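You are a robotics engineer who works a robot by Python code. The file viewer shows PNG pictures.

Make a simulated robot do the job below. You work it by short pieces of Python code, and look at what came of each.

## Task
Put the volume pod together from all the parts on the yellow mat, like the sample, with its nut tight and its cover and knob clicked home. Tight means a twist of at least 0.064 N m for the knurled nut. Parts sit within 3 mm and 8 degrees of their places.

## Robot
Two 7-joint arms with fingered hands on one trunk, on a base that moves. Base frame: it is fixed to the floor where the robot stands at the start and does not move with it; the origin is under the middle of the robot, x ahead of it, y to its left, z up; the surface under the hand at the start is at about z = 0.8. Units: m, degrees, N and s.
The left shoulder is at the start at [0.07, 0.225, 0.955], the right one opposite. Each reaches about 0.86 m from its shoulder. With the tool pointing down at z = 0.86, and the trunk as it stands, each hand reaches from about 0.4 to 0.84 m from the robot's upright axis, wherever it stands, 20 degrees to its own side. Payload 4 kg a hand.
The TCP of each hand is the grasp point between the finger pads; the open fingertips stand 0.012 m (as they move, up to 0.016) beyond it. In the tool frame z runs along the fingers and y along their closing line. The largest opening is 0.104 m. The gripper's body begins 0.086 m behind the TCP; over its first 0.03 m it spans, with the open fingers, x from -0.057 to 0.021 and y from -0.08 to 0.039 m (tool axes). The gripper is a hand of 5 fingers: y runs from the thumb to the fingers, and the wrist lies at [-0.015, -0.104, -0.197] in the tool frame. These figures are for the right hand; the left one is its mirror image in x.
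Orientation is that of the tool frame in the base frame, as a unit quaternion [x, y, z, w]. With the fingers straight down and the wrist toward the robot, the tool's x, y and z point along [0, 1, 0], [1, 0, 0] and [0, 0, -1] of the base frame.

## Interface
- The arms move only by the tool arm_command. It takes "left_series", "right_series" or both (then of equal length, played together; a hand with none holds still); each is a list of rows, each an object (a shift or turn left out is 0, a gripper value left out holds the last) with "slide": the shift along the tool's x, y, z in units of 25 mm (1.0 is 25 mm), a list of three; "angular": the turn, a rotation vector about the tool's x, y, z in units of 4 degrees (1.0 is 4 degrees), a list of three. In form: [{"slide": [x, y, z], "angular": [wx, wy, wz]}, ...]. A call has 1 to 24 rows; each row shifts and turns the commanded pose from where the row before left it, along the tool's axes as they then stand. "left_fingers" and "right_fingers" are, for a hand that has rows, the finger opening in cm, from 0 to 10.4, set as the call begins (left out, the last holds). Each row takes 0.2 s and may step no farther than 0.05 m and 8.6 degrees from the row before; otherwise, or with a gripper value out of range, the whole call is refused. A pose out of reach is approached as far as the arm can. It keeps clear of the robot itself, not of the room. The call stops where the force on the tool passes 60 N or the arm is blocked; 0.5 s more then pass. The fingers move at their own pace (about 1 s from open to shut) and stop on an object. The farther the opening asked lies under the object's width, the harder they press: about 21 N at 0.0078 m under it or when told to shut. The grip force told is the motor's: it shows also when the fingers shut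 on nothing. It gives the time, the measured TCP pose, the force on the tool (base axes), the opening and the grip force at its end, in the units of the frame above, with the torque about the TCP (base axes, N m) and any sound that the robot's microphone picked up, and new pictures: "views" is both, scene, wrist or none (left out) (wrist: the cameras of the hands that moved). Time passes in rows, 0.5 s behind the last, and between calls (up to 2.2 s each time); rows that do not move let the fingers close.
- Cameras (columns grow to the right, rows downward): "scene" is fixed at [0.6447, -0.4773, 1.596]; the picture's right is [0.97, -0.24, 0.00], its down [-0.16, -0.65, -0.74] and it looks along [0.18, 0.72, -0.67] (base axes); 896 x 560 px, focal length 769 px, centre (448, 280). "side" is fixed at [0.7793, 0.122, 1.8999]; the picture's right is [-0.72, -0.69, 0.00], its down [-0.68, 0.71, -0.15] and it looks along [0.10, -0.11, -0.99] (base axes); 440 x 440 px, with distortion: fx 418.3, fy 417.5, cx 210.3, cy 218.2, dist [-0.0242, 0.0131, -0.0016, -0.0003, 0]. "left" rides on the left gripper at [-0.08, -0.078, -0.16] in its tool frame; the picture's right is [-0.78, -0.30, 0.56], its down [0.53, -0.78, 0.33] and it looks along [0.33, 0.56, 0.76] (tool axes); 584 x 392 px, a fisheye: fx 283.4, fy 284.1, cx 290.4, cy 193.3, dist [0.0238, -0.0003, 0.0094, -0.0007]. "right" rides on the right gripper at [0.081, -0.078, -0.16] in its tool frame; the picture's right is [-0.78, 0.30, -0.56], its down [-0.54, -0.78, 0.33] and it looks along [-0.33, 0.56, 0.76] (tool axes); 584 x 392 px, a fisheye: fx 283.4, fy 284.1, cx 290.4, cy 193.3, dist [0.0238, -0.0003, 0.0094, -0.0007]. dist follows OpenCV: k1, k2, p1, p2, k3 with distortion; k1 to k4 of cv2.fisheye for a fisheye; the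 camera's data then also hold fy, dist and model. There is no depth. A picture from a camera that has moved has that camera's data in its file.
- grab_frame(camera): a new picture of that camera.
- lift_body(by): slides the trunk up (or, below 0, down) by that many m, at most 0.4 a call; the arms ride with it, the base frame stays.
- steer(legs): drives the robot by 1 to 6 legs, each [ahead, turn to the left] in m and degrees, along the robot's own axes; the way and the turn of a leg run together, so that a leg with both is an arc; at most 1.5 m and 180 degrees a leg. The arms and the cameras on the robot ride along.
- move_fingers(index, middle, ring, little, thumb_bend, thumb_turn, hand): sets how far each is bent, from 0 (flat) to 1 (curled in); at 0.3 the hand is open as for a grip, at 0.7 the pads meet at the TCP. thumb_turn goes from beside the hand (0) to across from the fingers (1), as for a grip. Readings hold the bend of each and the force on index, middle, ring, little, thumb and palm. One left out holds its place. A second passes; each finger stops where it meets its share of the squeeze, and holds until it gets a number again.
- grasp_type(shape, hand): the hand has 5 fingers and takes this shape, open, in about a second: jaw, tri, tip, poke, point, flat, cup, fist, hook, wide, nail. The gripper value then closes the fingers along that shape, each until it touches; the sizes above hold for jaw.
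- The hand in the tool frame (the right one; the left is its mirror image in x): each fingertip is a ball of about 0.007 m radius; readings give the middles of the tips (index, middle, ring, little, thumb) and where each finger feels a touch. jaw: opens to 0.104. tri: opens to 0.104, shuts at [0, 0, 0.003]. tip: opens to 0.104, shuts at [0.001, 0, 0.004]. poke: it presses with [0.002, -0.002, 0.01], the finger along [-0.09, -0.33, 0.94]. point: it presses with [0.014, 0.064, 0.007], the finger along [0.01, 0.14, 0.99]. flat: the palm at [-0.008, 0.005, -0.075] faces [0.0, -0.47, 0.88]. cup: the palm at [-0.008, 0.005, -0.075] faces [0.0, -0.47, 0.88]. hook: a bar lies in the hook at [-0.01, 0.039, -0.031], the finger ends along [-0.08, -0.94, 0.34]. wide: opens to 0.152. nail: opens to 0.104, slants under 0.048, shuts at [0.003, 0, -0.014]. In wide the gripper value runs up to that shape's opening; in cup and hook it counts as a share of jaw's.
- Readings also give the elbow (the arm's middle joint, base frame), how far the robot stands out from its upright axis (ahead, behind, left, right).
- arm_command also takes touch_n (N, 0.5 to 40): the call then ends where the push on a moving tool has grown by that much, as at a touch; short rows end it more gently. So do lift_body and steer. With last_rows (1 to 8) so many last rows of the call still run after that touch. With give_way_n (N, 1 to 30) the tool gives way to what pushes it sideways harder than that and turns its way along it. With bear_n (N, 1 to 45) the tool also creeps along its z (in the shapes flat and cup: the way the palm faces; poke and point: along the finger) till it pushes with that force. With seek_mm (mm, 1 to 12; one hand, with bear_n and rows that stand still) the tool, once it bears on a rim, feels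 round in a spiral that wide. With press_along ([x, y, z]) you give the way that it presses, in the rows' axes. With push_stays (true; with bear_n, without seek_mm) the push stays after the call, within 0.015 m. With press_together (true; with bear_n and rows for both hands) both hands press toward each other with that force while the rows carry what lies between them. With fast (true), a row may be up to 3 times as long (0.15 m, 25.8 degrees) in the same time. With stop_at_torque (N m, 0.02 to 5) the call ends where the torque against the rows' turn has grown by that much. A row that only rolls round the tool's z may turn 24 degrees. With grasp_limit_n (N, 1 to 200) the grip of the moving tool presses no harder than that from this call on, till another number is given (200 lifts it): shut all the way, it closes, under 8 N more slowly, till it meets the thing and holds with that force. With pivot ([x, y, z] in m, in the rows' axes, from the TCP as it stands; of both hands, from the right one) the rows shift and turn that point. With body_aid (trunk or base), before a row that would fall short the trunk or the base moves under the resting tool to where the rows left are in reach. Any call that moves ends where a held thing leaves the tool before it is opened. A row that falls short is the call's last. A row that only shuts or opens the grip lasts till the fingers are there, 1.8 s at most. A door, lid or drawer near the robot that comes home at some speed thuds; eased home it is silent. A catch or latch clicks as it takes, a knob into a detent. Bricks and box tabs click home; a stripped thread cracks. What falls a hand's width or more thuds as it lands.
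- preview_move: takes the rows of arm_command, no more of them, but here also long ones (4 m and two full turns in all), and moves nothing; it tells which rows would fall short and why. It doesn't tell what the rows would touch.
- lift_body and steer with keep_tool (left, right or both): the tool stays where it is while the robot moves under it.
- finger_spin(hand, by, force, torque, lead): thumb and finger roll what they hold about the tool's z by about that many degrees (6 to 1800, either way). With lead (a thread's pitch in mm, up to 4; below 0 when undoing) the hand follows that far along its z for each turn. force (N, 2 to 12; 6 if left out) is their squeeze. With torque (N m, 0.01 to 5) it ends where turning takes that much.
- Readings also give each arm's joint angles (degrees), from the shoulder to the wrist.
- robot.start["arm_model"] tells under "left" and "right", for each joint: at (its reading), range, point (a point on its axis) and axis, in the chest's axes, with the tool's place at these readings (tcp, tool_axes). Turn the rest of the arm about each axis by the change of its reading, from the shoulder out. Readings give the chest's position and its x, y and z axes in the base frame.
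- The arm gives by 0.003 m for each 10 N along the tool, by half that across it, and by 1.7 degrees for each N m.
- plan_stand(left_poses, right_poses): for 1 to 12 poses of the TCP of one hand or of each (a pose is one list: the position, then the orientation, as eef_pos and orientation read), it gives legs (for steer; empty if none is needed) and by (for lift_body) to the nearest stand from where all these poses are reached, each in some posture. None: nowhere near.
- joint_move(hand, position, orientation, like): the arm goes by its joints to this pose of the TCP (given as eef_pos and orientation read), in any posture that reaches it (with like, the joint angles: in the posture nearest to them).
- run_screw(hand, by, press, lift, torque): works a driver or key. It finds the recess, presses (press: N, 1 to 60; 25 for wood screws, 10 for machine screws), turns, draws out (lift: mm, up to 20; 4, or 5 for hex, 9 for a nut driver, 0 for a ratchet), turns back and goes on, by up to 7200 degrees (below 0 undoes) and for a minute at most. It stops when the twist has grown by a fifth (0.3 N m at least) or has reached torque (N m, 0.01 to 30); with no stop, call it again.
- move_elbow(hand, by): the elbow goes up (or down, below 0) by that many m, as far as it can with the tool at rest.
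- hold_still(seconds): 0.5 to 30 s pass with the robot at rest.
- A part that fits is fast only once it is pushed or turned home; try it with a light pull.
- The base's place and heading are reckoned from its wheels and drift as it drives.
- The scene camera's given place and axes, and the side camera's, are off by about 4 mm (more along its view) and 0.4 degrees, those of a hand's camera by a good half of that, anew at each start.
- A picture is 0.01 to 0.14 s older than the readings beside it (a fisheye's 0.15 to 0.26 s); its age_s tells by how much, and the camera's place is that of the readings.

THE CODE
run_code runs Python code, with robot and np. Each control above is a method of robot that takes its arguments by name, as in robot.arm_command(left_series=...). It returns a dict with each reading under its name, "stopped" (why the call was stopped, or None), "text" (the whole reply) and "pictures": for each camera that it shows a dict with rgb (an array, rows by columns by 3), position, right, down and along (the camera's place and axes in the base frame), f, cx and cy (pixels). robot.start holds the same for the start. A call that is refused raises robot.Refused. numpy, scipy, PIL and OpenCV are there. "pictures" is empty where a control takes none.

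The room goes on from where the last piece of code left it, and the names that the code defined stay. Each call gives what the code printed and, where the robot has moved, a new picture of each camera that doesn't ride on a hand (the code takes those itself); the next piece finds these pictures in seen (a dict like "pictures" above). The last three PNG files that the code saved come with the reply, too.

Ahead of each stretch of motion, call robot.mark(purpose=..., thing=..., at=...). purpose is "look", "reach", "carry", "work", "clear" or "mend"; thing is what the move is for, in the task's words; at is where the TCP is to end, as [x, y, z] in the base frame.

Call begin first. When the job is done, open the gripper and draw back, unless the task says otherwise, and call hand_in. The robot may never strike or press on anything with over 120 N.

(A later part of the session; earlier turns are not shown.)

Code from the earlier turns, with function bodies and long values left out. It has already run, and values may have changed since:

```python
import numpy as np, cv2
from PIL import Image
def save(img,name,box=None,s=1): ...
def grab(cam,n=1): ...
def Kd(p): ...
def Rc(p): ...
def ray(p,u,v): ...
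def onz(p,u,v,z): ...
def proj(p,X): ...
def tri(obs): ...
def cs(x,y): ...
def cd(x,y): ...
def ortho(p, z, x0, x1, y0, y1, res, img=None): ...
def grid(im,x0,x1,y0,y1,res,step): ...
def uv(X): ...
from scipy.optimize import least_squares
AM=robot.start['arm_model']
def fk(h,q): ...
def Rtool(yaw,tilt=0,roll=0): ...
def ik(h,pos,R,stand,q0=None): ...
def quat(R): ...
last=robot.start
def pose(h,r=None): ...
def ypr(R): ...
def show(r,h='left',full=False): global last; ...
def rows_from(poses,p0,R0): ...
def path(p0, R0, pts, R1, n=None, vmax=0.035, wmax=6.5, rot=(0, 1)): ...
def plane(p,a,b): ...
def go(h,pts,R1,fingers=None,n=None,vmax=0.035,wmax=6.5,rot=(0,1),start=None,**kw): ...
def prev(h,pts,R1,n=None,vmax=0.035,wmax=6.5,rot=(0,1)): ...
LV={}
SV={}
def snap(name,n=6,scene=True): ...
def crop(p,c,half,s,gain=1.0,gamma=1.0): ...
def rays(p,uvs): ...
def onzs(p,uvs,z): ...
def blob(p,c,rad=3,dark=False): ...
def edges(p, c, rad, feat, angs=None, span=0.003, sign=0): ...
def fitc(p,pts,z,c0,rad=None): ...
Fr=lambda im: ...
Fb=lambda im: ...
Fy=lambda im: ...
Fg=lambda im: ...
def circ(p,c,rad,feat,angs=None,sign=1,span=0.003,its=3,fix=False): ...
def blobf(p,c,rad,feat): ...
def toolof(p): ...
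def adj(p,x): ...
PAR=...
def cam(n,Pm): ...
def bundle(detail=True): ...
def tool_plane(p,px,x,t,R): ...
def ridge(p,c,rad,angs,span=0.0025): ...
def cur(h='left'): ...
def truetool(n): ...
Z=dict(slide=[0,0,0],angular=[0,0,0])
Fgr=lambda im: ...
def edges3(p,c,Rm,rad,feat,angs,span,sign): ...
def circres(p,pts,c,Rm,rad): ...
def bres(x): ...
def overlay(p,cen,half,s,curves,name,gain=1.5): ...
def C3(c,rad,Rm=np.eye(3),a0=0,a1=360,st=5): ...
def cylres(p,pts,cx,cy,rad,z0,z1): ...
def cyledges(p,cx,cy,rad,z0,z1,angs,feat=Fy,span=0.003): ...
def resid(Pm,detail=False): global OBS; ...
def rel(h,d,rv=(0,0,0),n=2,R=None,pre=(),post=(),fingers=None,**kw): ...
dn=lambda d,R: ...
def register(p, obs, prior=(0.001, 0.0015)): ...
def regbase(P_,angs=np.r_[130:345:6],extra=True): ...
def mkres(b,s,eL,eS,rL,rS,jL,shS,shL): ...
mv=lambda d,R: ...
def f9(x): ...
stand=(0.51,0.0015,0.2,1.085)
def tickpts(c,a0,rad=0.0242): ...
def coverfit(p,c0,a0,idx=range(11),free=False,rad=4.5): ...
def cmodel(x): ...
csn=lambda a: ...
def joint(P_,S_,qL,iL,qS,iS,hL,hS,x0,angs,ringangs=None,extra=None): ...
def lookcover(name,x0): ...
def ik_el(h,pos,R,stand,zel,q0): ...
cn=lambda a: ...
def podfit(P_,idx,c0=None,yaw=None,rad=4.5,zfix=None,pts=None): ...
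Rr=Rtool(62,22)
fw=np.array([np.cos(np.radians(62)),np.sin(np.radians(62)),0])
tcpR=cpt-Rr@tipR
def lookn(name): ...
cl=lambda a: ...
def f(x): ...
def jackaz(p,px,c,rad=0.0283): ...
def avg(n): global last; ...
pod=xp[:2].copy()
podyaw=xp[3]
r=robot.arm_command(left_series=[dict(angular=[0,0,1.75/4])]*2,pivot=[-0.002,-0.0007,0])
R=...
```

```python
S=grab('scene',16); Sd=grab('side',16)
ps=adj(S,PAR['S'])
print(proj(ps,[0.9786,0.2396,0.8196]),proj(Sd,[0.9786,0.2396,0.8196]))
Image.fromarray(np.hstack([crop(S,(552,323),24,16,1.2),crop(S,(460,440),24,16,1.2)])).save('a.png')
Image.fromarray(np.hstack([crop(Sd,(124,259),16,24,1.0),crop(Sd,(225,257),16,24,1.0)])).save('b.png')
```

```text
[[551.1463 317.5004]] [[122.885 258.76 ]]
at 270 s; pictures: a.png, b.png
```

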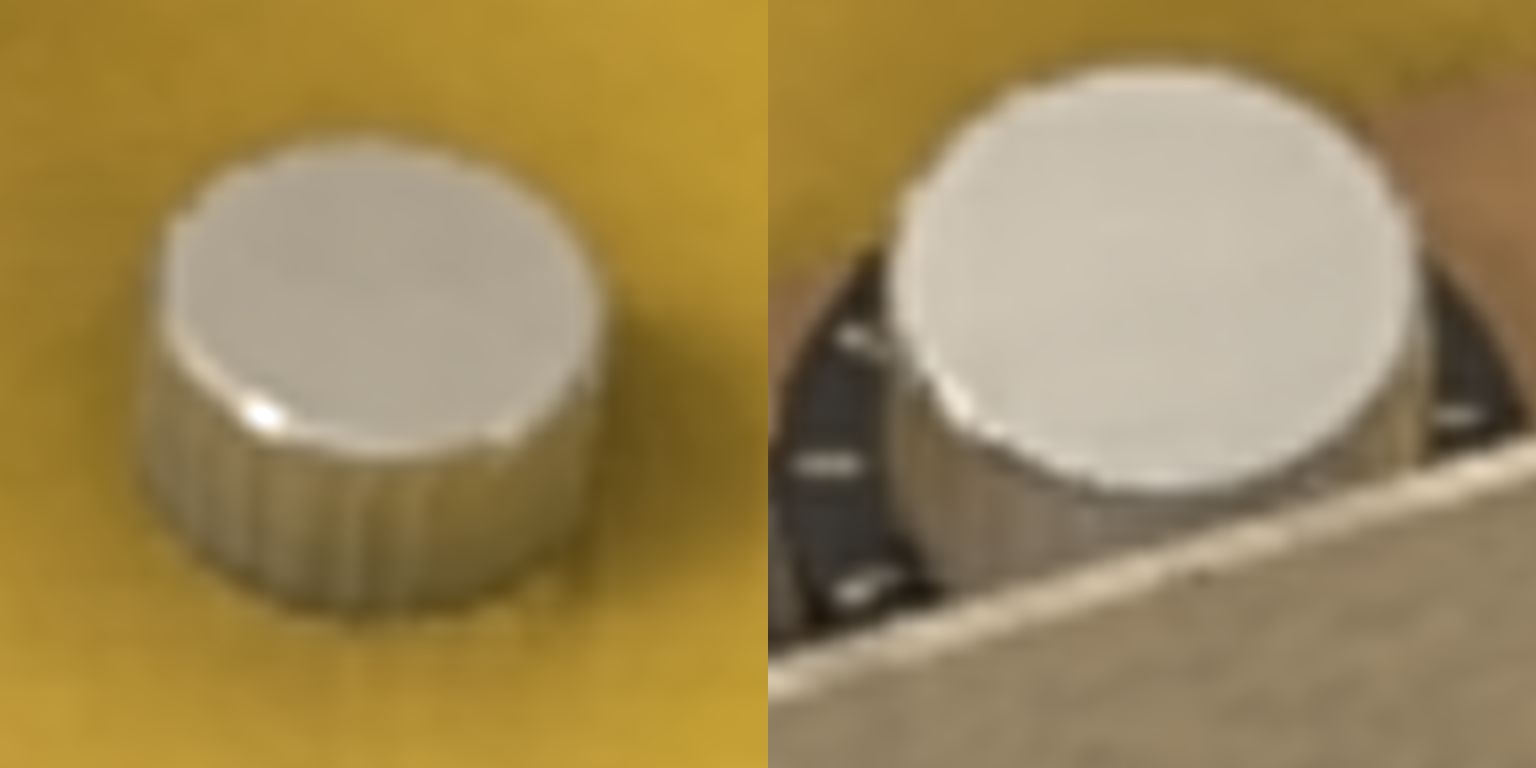

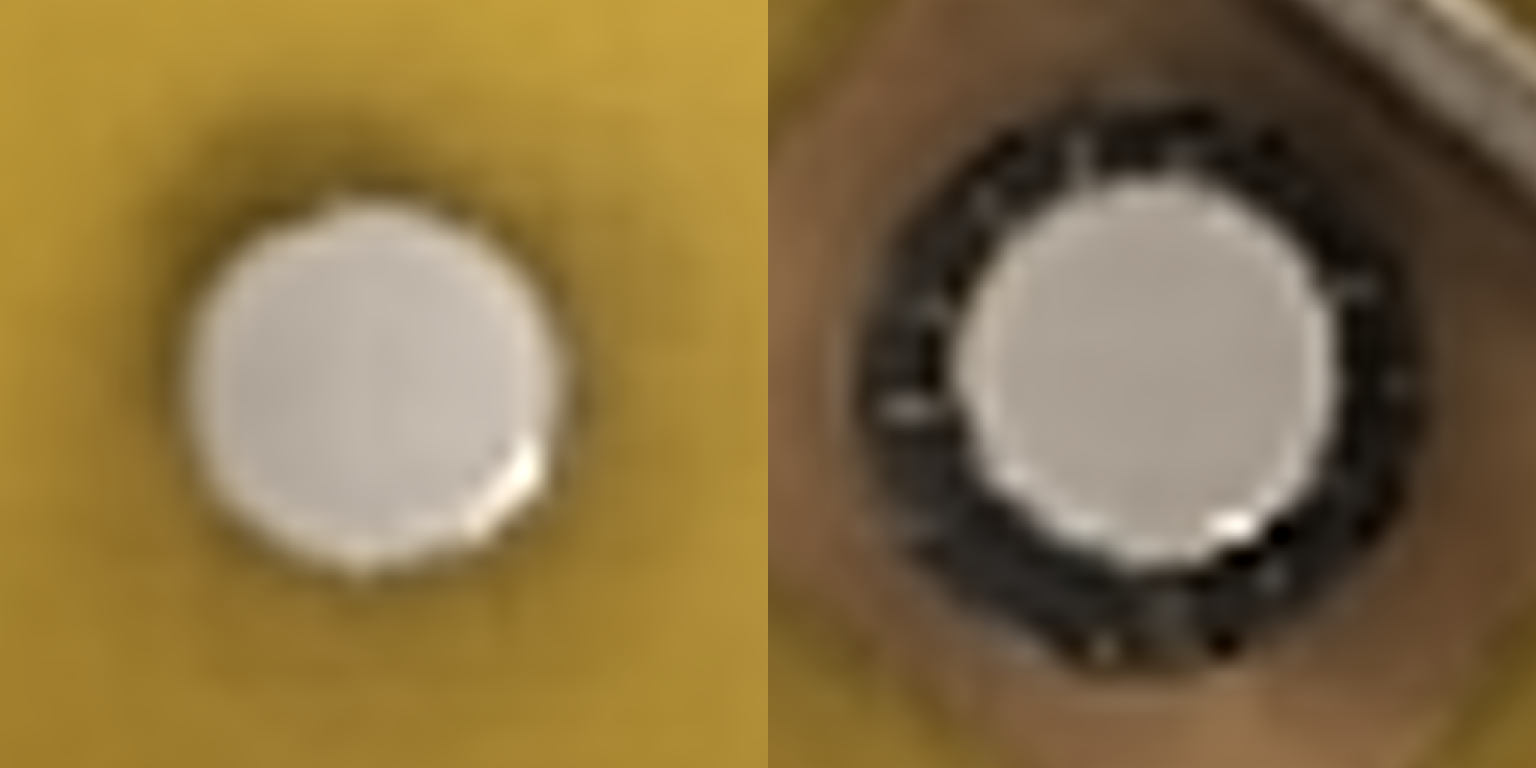

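```python
knob=np.array([0.9786,0.2396,0.8196])
qL=last['left_joint angles']; qR=last['right_joint angles']
for yaw in [-20,-10,0,10,20]:
    for pos in [knob+[0,0,0.06],knob+[0,0,-0.003],np.r_[pod,0.86]]:
        q,e,el=ik('left',pos,Rtool(yaw),stand,qL); print(yaw,pos,q,e,el,uv(el) if callable(uv) else None)
print(AM['left']['range'])
print(tcpR,fw,ypr(Rr),pose('right')[0])
for d in [[0,0,0.05]-0.05*fw, np.array([0,0,0.1])-0.12*fw, np.array([0,0,0.12])-0.16*fw]:
    print(pose('right')[0]+d, ik('right',pose('right')[0]+d,pose('right')[1],stand,qR))
```

```text
-20 [0.9786 0.2396 0.8796] [ 63.  70. -62. 129.  63. -68.  39.] 0.0 [0.6959 0.5321 1.0368] [0.864 0.147 1.037]
-20 [0.9786 0.2396 0.8166] [ 56.  70. -66. 127.  53. -60.  41.] 0.0 [0.6902 0.5308 1.0185] [0.858 0.148 1.019]
-20 [1.192  0.1596 0.86  ] [ 72.  33. -64.  79.  58. -67.  22.] 0.0 [0.8534 0.3914 1.0023] [ 0.938 -0.051  1.002]
-10 [0.9786 0.2396 0.8796] [ 63.  68. -61. 131.  56. -75.  51.] 0.0 [0.7063 0.5268 1.0301] [0.871 0.137 1.03 ]
-10 [0.9786 0.2396 0.8166] [ 54.  68. -64. 129.  46. -68.  53.] 0.0 [0.6982 0.5255 1.009 ] [0.863 0.14  1.009]
-10 [1.192  0.1596 0.86  ] [ 71.  32. -65.  80.  51. -71.  34.] 0.0 [0.8559 0.3865 1.0008] [ 0.938 -0.057  1.001]
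0 [0.9786 0.2396 0.8796] [ 62.  65. -60. 132.  51. -83.  62.] 0.0 [0.7204 0.5186 1.021 ] [0.879 0.123 1.021]
0 [0.9786 0.2396 0.8166] [ 53.  65. -63. 130.  41. -77.  64.] 0.0 [0.7095 0.5174 0.997 ] [0.869 0.127 0.997]
0 [1.192  0.1596 0.86  ] [ 71.  30. -65.  81.  45. -76.  46.] 0.0 [0.8601 0.3778 0.9988] [ 0.937 -0.066  0.999]
10 [0.9786 0.2396 0.8796] [ 62.  61. -59. 133.  48. -93.  72.] 0.0 [0.737  0.5074 1.0105] [0.889 0.106 1.011]
10 [0.9786 0.2396 0.8166] [ 52.  61. -62. 131.  37. -86.  74.] 0.0 [0.723  0.5064 0.9835] [0.876 0.111 0.984]
10 [1.192  0.1596 0.86  ] [ 71.  28. -65.  81.  40. -81.  56.] 0.0 [0.8657 0.3662 0.9975] [ 0.937 -0.079  0.998]
20 [0.9786 0.2396 0.8796] [  61.   57.  -59.  132.   45. -102.   81.] 0.0 [0.7545 0.4933 0.9991] [0.898 0.085 0.999]
20 [0.9786 0.2396 0.8166] [ 51.  56. -61. 130.  34. -96.  82.] 0.0 [0.7375 0.4927 0.9694] [0.882 0.092 0.969]
20 [1.192  0.1596 0.86  ] [ 72.  25. -66.  79.  36. -87.  65.] 0.0 [0.872  0.3522 0.9974] [ 0.936 -0.095  0.997]
[[-66.0, 170.0], [-23.0, 147.0], [-147.0, 147.0], [2.0, 144.0], [-164.0, 164.0], [-115.0, 115.0], [-172.0, 172.0]]
[1.168  0.0847 0.8076] [0.4695 0.8829 0.    ] [62. 22.  0.] [1.1693 0.0848 0.7998]
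[1.1458 0.0407 0.8498] (array([ 54.,  18., -48.,  80.,  72., -51., -25.]), np.float64(0.0), array([ 0.846 , -0.3106,  0.9083]))
[ 1.113  -0.0212  0.8998] (array([ 54.,  29., -44.,  93.,  76., -57., -20.]), np.float64(0.0), array([ 0.8274, -0.3697,  0.9209]))
[ 1.0942 -0.0565  0.9198] (array([ 53.,  35., -41.,  99.,  80., -59., -19.]), np.float64(0.0), array([ 0.8118, -0.4004,  0.9286]))
at 270 s; pictures: none, as the robot has not moved
```

```python
pL,RL=pose('left'); pR,RR=pose('right')
Rk=Rtool(-20)
hov=knob+[0,0,0.045]-Rk@np.array([0.001,-0.001,0])
endR=pR+np.array([0,0,0.11])-0.13*fw
n=13
PL=path(pL,RL,[pL+[0,0,0.05],pL+[0,0,0.095],hov+[0.04,-0.015,0.035],hov],Rk,n=n)
PR=path(pR,RR,[pR+[0,0,0.05],pR+[0,0,0.09],endR],RR,n=n)
for a,b in zip(PL,PR): print(a[0]-pL,b[0]-pR)
rl=[Z,Z]+rows_from(PL,pL,RL); rr=[Z,Z]+rows_from(PR,pR,RR)
print(robot.preview_move(left_series=rl,right_series=rr)['text'])
```

```text
[-0.0001  0.      0.0114] [-0.     -0.      0.0079]
[-0.0019  0.0007  0.0277] [-0.0001 -0.0003  0.0194]
[-0.0097  0.0035  0.0463] [-0.0008 -0.0015  0.0336]
[-0.0266  0.0096  0.0614] [-0.0028 -0.0053  0.0495]
[-0.0495  0.0179  0.0706] [-0.0071 -0.0134  0.065 ]
[-0.0748  0.027   0.0752] [-0.0137 -0.0258  0.0778]
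[-0.1009  0.0365  0.0766] [-0.0216 -0.0406  0.0875]
[-0.1267  0.0458  0.0755] [-0.0298 -0.0561  0.0947]
[-0.1509  0.0546  0.0725] [-0.038  -0.0714  0.1   ]
[-0.1728  0.0626  0.068 ] [-0.0455 -0.0856  0.1039]
[-0.1913  0.0694  0.0623] [-0.0521 -0.0979  0.1067]
[-0.2055  0.0746  0.0559] [-0.0574 -0.1079  0.1087]
[-0.2145  0.0779  0.0498] [-0.061  -0.1148  0.11  ]
every row is in reach
left fingertips at the last pose, as now bent (base frame): [[0.992, 0.233, 0.877], [0.982, 0.248, 0.923], [0.986, 0.265, 0.929], [0.989, 0.277, 0.935], [0.966, 0.243, 0.879]]
right fingertips at the last pose, as now bent (base frame): [[1.124, 0.029, 0.93], [1.104, -0.059, 0.956], [1.116, -0.069, 0.961], [1.125, -0.077, 0.965], [1.101, -0.005, 0.943]]
at 270 s; pictures: scene, side
```

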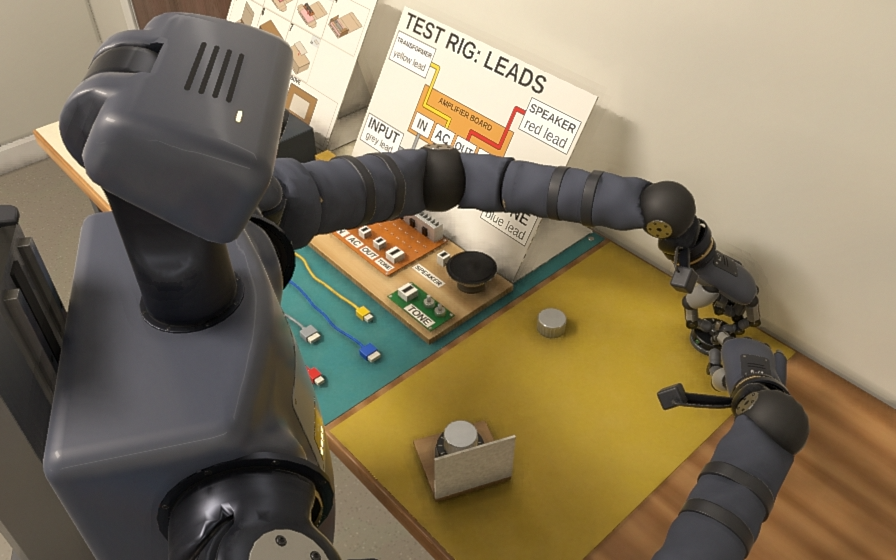

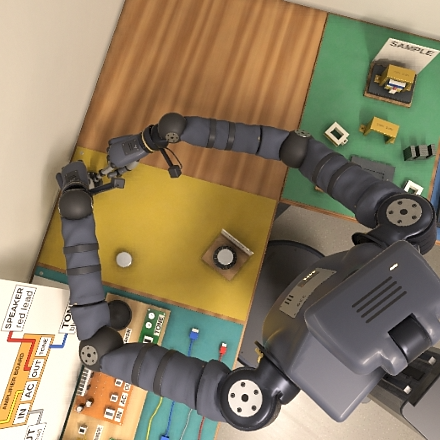

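```python
robot.mark(purpose='reach',thing='knob',at=[float(v) for v in hov])
r=robot.arm_command(left_series=rl,right_series=rr,left_fingers=2.8); show(r,'left'); show(r,'right')
r=robot.grasp_type(shape='tri',hand='left'); show(r,'left'); print(r['left_fingertips'],r['left_elbow'])
snap('k0',10)
pL0=adj(LV['k0'],PAR['Lc'])
c=proj(pL0,knob)[0]; print(c)
overlay(pL0,(int(c[0]),int(c[1])),50,9,[(C3(knob,0.02),(255,0,0)),(C3(knob-[0,0,0.021],0.02),(0,0,255))],'a.png',1.2)
Image.fromarray(np.clip(LV['k0']['rgb'],0,255).astype(np.uint8)).resize((1168,784)).save('b.png')
Image.fromarray(crop(SV['k0'],(717,332),30,14,1.5)).save('c.png')
```

```text
t 274.4 stop None | pos [0.9799 0.2396 0.8645] ypr [-20.78  -0.07  -0.09] F [-0.4, -0.3, 0.4] M [0.01, 0.05, -0.01] w 0.0279 grip 0.1 [0.0, 0.1, 0.0, 0.0, 0.0, 0.0]
   ["left joints allow a turn about the tool's z of: [210.0, -140.0]", "right joints allow a turn about the tool's z of: [110.0, -150.0]"]
t 274.4 stop None | pos [ 1.1078 -0.0289  0.9054] ypr [61.98 21.88 -0.12] F [0.1, -0.4, -0.2] M [0.0, 0.0, 0.0] w 0.0001 grip 0.1 [0.0, 0.0, 0.0, 0.1, 0.0, 0.0]
   ["left joints allow a turn about the tool's z of: [210.0, -140.0]", "right joints allow a turn about the tool's z of: [110.0, -150.0]"]
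t 275.3 stop None | pos [0.9802 0.2397 0.8642] ypr [-20.78  -0.07  -0.09] F [-0.4, -0.4, -0.7] M [-0.04, 0.02, 0.01] w 0.0952 grip 0.0 [0.1, 0.0, 0.0, 0.1, 0.0, 0.0]
[[-0.0069, 0.0586, 0.003], [0.0088, 0.0531, 0.0041], [0.0253, -0.0068, -0.0552], [0.0359, -0.0094, -0.0613], [-0.0014, -0.0576, 0.0021]] [0.6943, 0.5301, 1.0257]
[326.5695 257.7792]
at 285 s; pictures: scene, side, a.png, b.png, c.png
```

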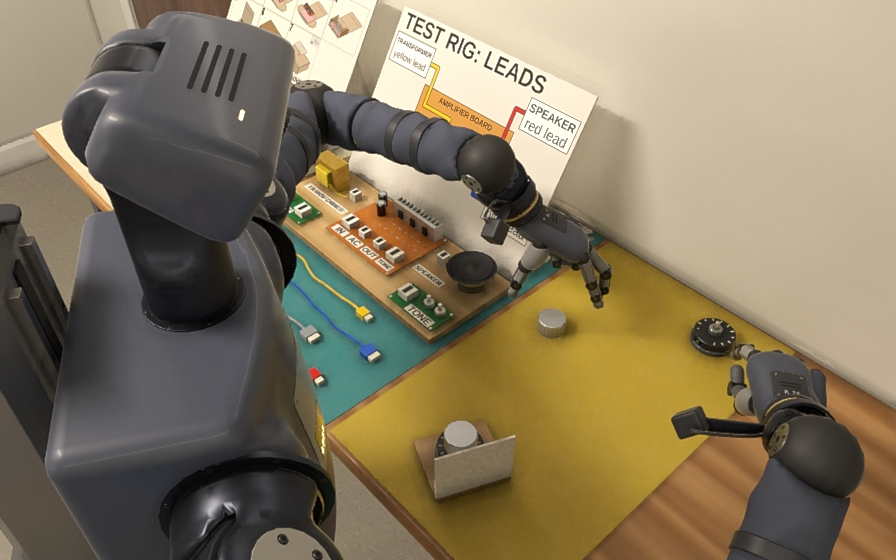

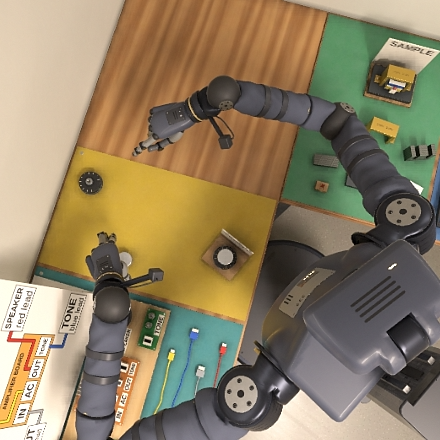

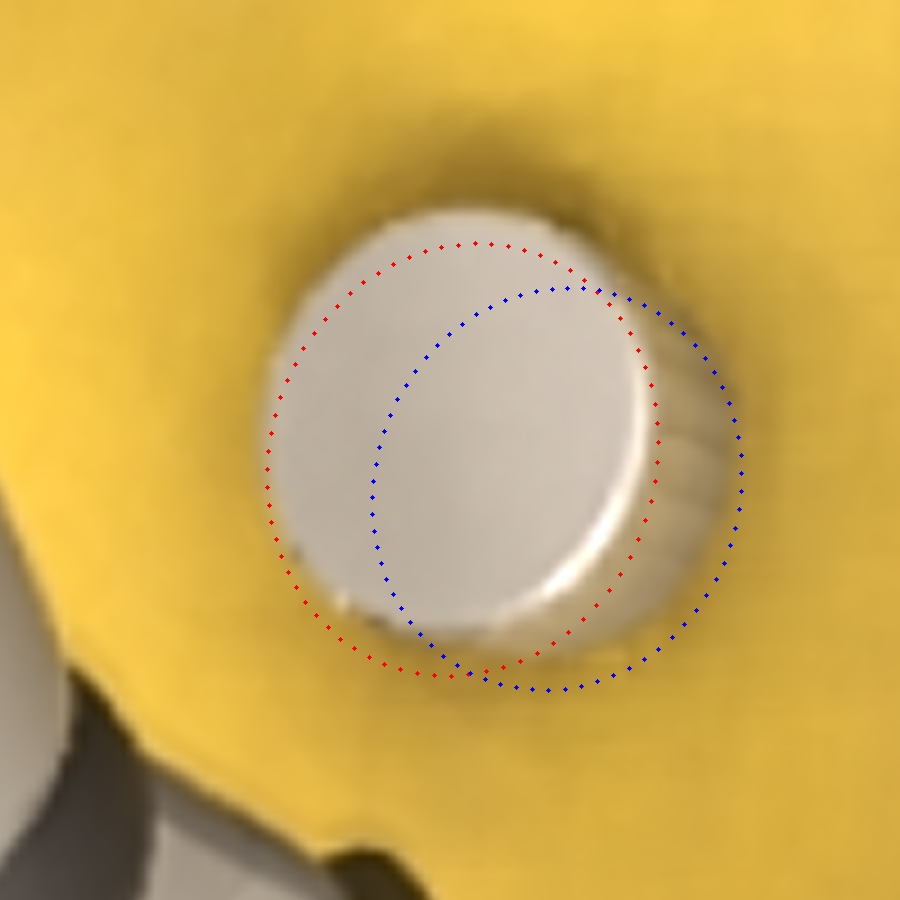

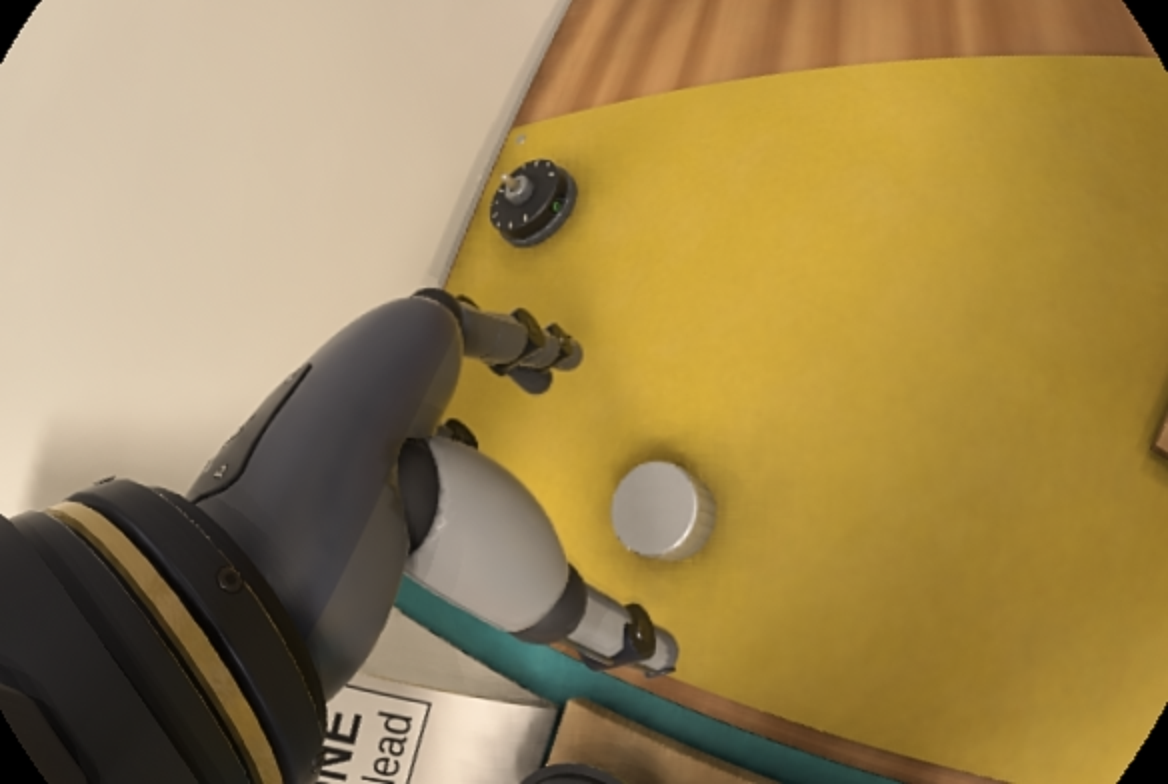

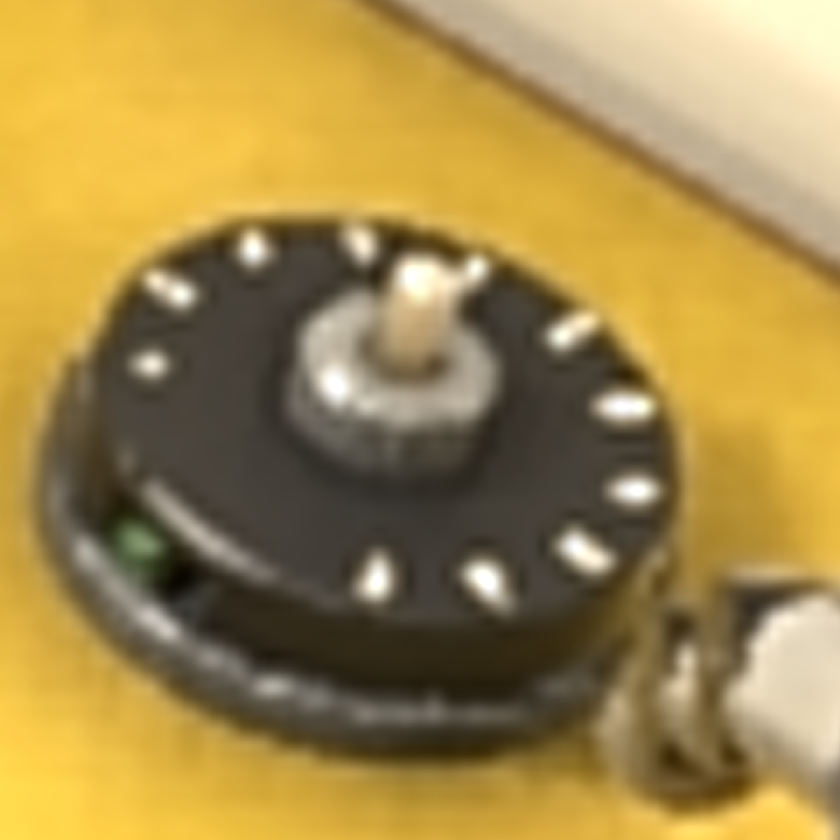

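```python
snap('k0',14)
pL0=adj(LV['k0'],PAR['Lc']); ps=adj(SV['k0'],PAR['S'])
t,R=toolof(LV['k0']); print(t,ypr(R))
X=onz(pL0,260.5,69.5,0.7985); print('dot',X,uv(X),proj(ps,X))
c=proj(ps,X)[0]
Image.fromarray(np.hstack([crop(LV['k0'],(261,70),14,24,1.3),crop(SV['k0'],(int(c[0]),int(c[1])),14,24,1.3)])).save('b.png')
S0=robot.start['pictures']['scene']
Image.fromarray(np.hstack([crop(S0,(int(c[0]),int(c[1])),14,24,1.3),crop(S0,(591,238),14,24,1.3)])).save('c.png')
```

```text
[0.9817 0.2388 0.8641] [-20.65  -0.04  -0.11]
dot [1.2742 0.1174 0.7985] [ 1.182 -0.49   0.798] [[778.6015 351.7434]]
at 300 s; pictures: b.png, c.png
```

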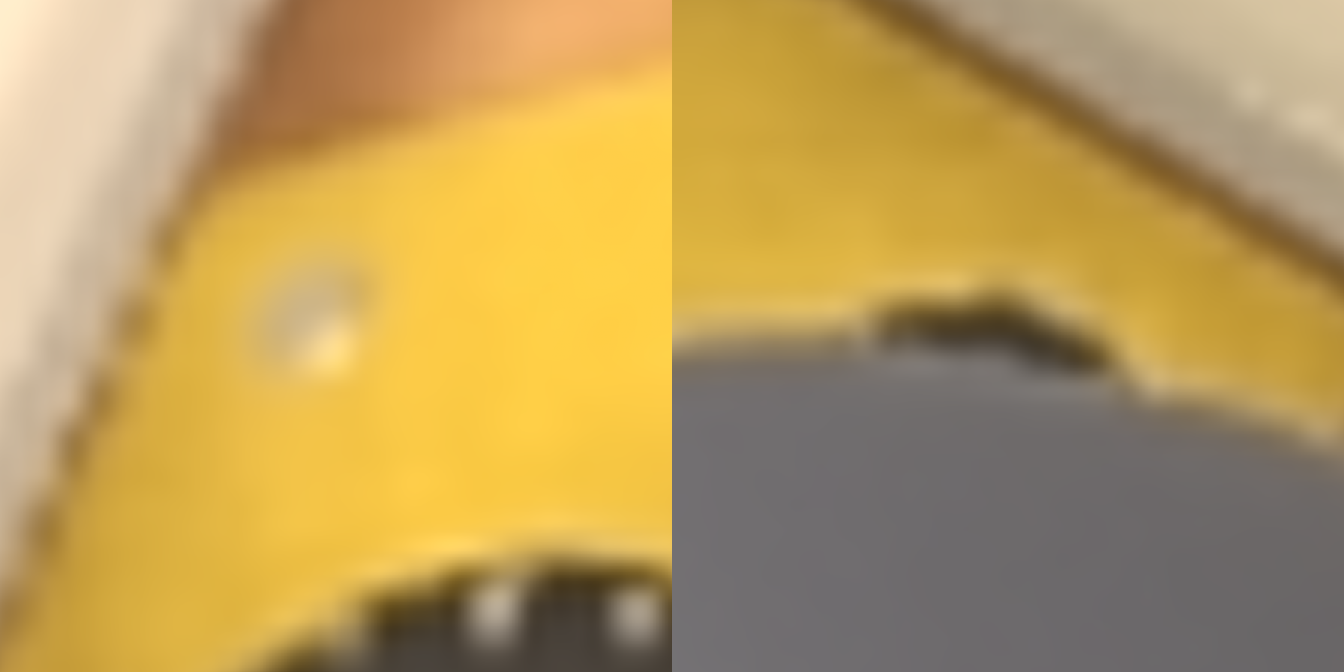

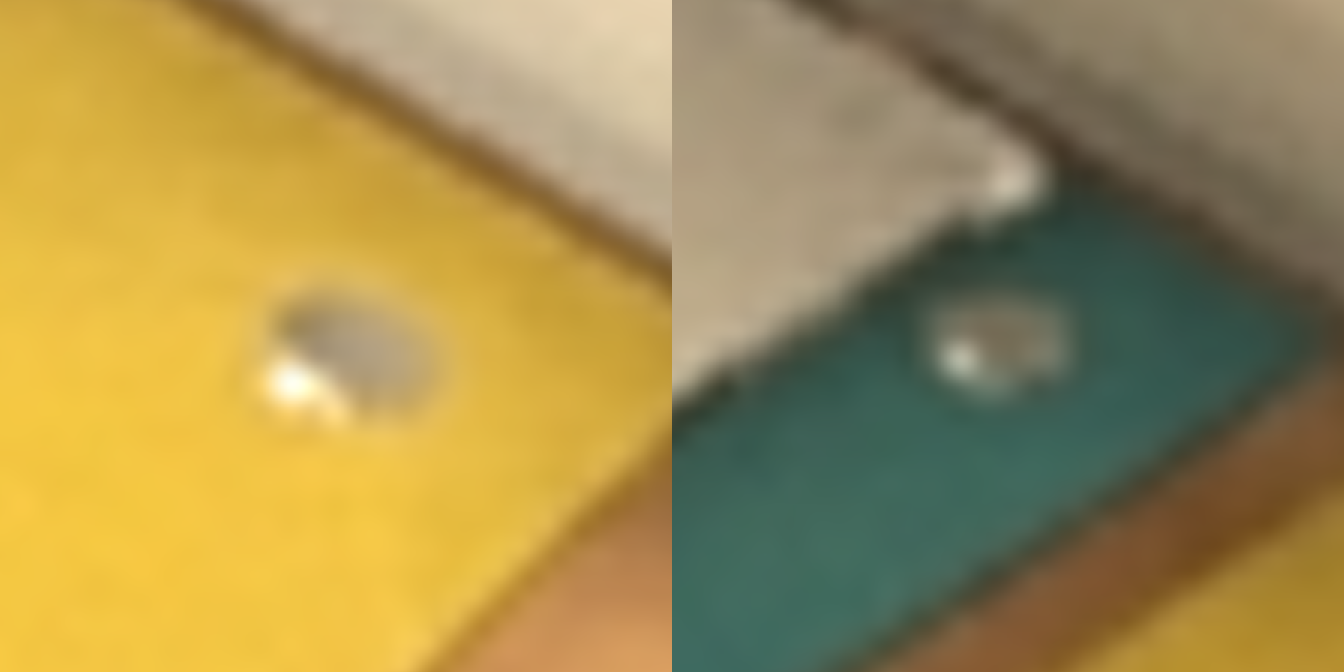

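```python
def knobfit(P_,c0,angs_top,angs_bot,H=0.021,rad=0.02,zprior=None,show_=True,name='a.png',feat=Fb):
    p=adj(P_,PAR['Lc']); c=np.array(c0,float)
    for it in range(3):
        et=edges(p,c,rad,feat,angs_top,0.004 if it==0 else 0.002,-1)
        eb=edges(p,c-[0,0,H],rad,feat,angs_bot,0.003 if it==0 else 0.002,-1) if len(angs_bot) else np.zeros((0,2))
        def f(x):
            o=[circres(p,et,x[:3],np.eye(3),x[3])/0.2]
            if len(eb): o.append(circres(p,eb,x[:3]-[0,0,x[4]],np.eye(3),x[3])/0.3)
            o.append([(x[2]-(zprior or c0[2]))/0.0007,(x[4]-0.021)/0.003])
            return np.concatenate(o)
        s=least_squares(f,np.r_[c,rad,H],loss='soft_l1',x_scale=0.001); c=s.x[:3]; rad=s.x[3]; H=s.x[4]
    t,R=toolof(P_); print('knob',c,'rad',rad,'H',H,'in tool',R.T@(c-t),'rms',np.sqrt(np.mean(f(s.x)**2)))
    q=proj(p,c)[0]
    overlay(p,(int(q[0]),int(q[1])),50,9,[(C3(c,rad),(255,0,0)),(C3(c-[0,0,H],rad),(0,0,255))],name,1.2)
    return c,rad,H
c0=onz(pL0,276+455/9-0.5,207+420/9-0.5,0.8196); print(c0)
az=np.degrees(np.arctan2(c0[1]-pL0['position'][1],c0[0]-pL0['position'][0])); print(az)
kc,kr,kH=knobfit(LV['k0'],c0,az+np.arange(-90,91,5),az+180+np.arange(-75,76,5))
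x,p=podfit(LV['k0'],list(range(11)),c0=pod+[0.002,-0.002],rad=2)
```

```text
[0.9817 0.2372 0.8196]
24.305260052169302
knob [0.9817 0.2377 0.8196] rad 0.019780961532324417 H 0.019982544005726355 in tool [-0.0009  0.0004  0.0445] rms 1.779979981106254
pod [1.1919 0.1579 0.8212] 193.7 in tool [-0.0015  0.2252  0.0428] res [-0.6  0.1  0.7 -3.1  3.2 -3.9 -2.   0.3 -6.8  2.6 -1.9 -1.7 14.3 -0.3  4.6 14.   1.4 13.4 -5.4  4.9  0.1 -2.5  2.7] sd [0.003  0.0003 0.0021]
at 300 s; pictures: a.png
```

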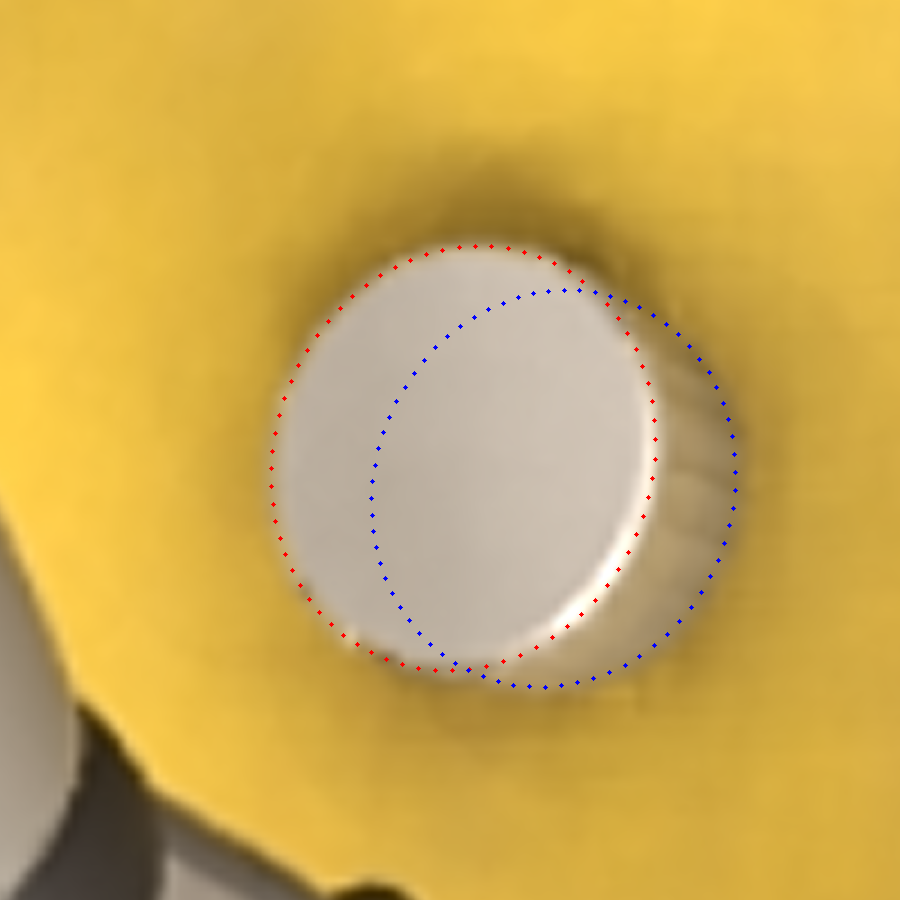

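```python
t,R=toolof(LV['k0'])
tg=kc-Rk@np.array([0.001,-0.0012,-0.0028]); print(t,tg)
robot.mark(purpose='reach',thing='knob',at=[float(v) for v in tg])
r=go('left',[np.r_[tg[:2],t[2]-0.015],tg],Rk,fingers=5.4,n=5,start=(t,R))
print(r['left_fingertips'])
r=robot.arm_command(left_series=[Z]*7,left_fingers=0,grasp_limit_n=20); show(r,'left')
print(r['left_fingertips'],r['left_touch'])
snap('k1',8)
t,R=toolof(LV['k1']); print(t,ypr(R))
p1=adj(LV['k1'],PAR['Lc']); c=proj(p1,kc)[0]
overlay(p1,(int(c[0]),int(c[1])),50,9,[(C3(kc,kr),(255,0,0)),(C3(kc-[0,0,kH],kr),(0,0,255))],'a.png',1.2)
Image.fromarray(crop(SV['k1'],(552,318),36,12,1.3)).save('b.png')
```

```text
[0.9817 0.2388 0.8641] [0.9825 0.2364 0.8168]
t 302.9 stop None | pos [0.982  0.2379 0.8174] ypr [-19.63  -0.07  -0.09] F [-0.4, -0.2, 0.9] M [-0.01, 0.03, 0.02] w 0.0531 grip 0.1 [0.0, 0.0, 0.1, 0.0, 0.0, 0.0]
   ["left joints allow a turn about the tool's z of: [210.0, -120.0]"]
[[-0.0084, 0.0347, 0.0039], [0.0087, 0.0339, 0.0039], [0.0253, -0.0068, -0.0552], [0.0369, -0.0088, -0.0625], [-0.0003, -0.0352, 0.0033]]
t 305.6 stop None | pos [0.9822 0.2379 0.8174] ypr [-19.63  -0.07  -0.09] F [0.3, -0.1, 0.8] M [0.03, 0.01, 0.0] w 0.0312 grip 14.4 [7.3, 6.6, 0.0, 0.0, 13.3, 0.0]
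   ["left joints allow a turn about the tool's z of: [210.0, -120.0]"]
[[-0.0082, 0.0223, 0.0041], [0.0079, 0.0209, 0.0035], [0.0249, -0.0053, -0.0647], [0.037, -0.0065, -0.0694], [-0.0001, -0.0252, 0.0033]] [[-0.0079, 0.0184, 0.0039], [0.0071, 0.0169, 0.0033], None, None, [-0.0008, -0.0198, 0.003]]
[0.982  0.2384 0.8174] [-19.75  -0.05  -0.1 ]
at 306 s; pictures: scene, side, a.png, b.png
```

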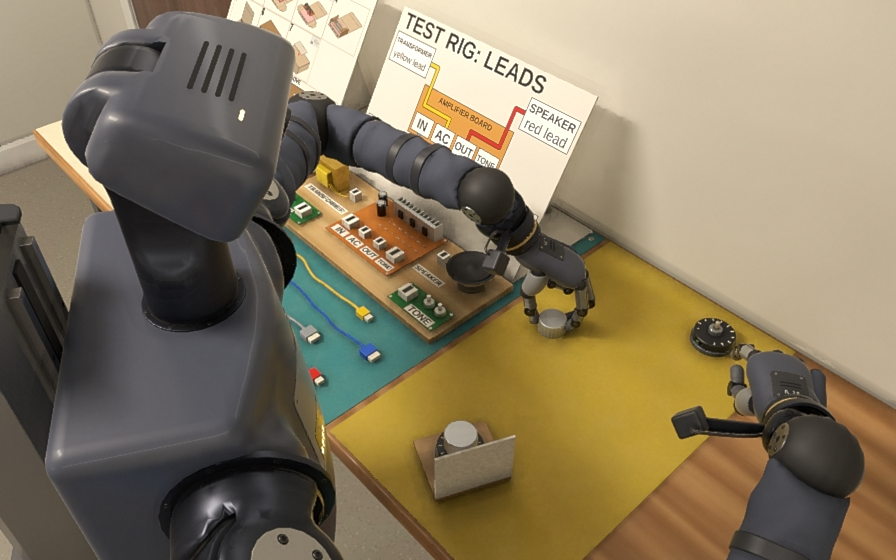

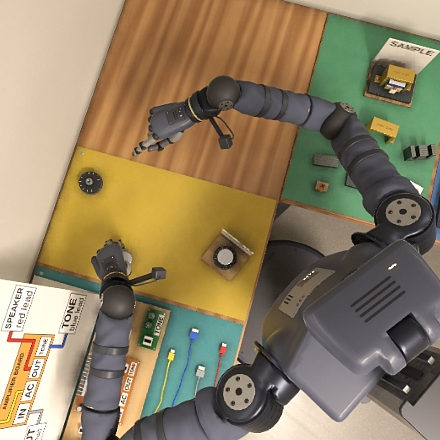

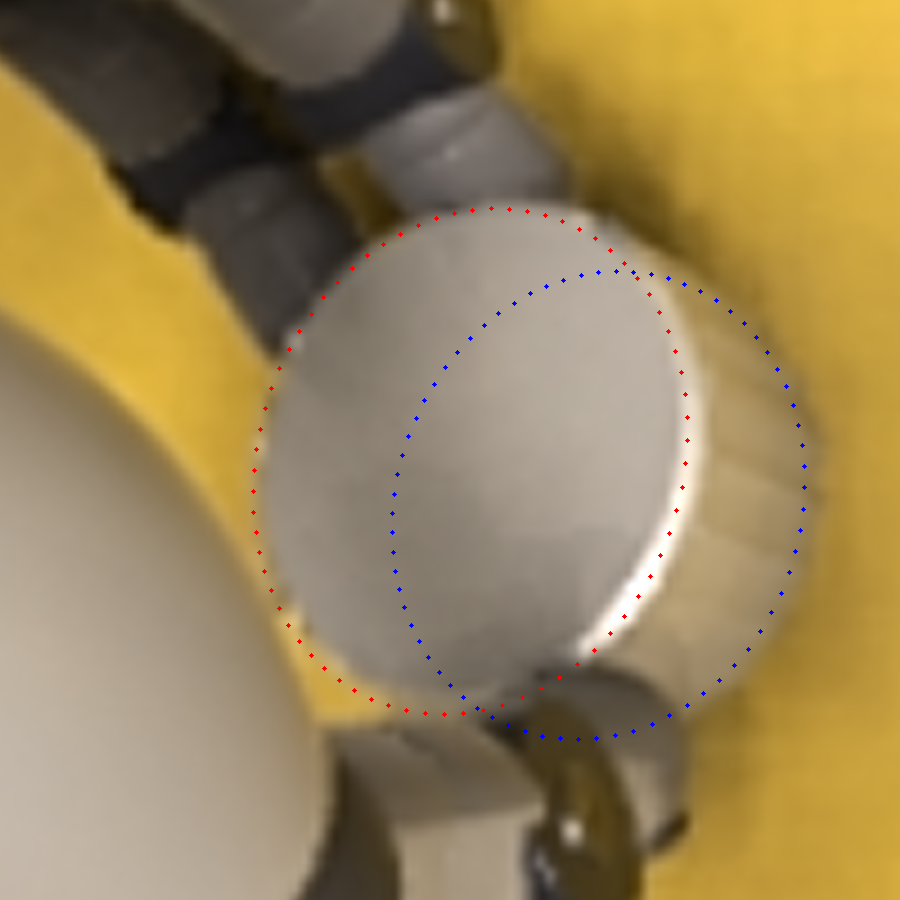

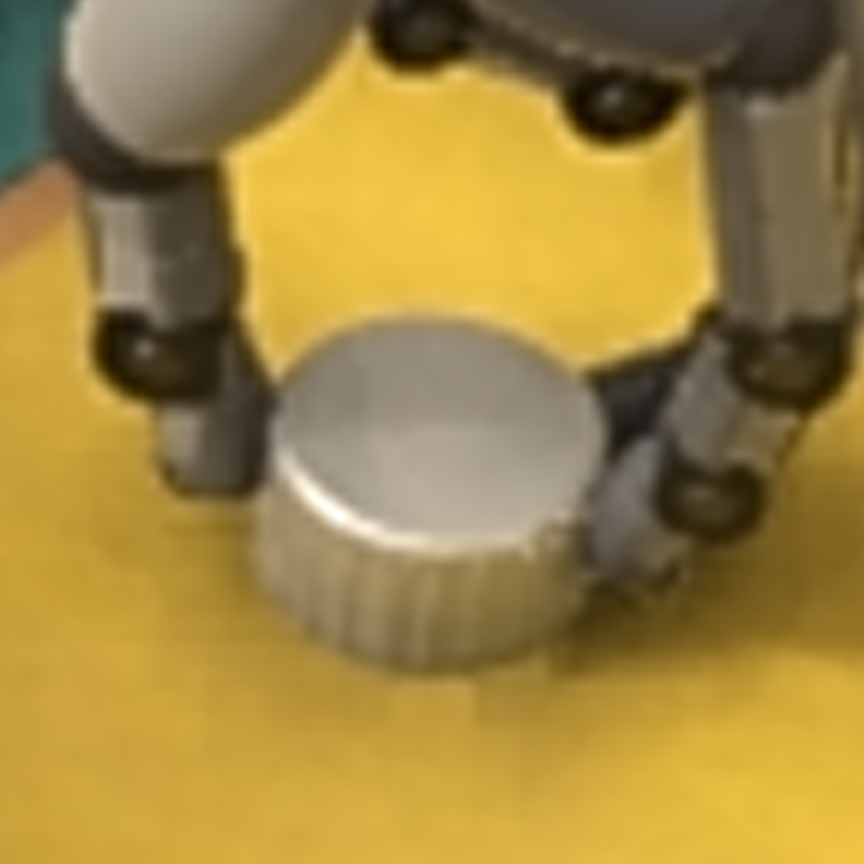

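```python
pod=np.array([1.1935,0.1585])
hv=np.r_[pod,0.900]-Rk@np.array([-0.0005,-0.0012,0])
robot.mark(purpose='carry',thing='knob',at=[float(hv[0]),float(hv[1]),0.842])
r=go('left',[t+[0,0,0.06],t+[0.05,-0.02,0.11],hv+[-0.04,0.015,0.02],hv],Rk,n=12,start=(t,R))
print(r['left_fingertips'],r['left_touch'])
snap('k2',12)
t,R=toolof(LV['k2']); print(t,ypr(R))
p2=adj(LV['k2'],PAR['Lc']); kt=t+R@np.array([-0.0005,-0.0012,-0.0022])
c=proj(p2,kt-[0,0,0.03])[0]
overlay(p2,(int(c[0]),int(c[1])),64,7,[(C3(kt,kr),(255,0,0)),(C3(kt-[0,0,kH],kr),(0,0,255)),(cmodel(np.r_[pod,0.8195,podyaw,0,0])[0],(0,255,0)),(np.r_[pod,0.8375][None],(255,0,255))],'a.png',1.4)
Image.fromarray(crop(SV['k2'],(727,310),46,10,1.5)).save('b.png')
```

```text
t 308.7 stop None | pos [1.1939 0.1566 0.8987] ypr [-20.11   0.19  -0.13] F [0.0, 0.1, -0.7] M [-0.04, 0.02, -0.01] w 0.0306 grip 14.6 [7.6, 5.6, 0.0, 0.1, 13.0, 0.0]
   ["left joints allow a turn about the tool's z of: [70.0, -110.0]"]
[[-0.0082, 0.0223, 0.0041], [0.0092, 0.0202, 0.004], [0.0257, -0.0033, -0.0657], [0.0371, -0.0049, -0.0711], [-0.0001, -0.0252, 0.0033]] [[-0.0082, 0.0181, 0.0042], [0.0081, 0.0171, 0.0026], None, None, [-0.0003, -0.02, 0.003]]
[1.1951 0.157  0.8973] [-20.27   0.18  -0.1 ]
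at 309 s; pictures: scene, side, a.png, b.png
```

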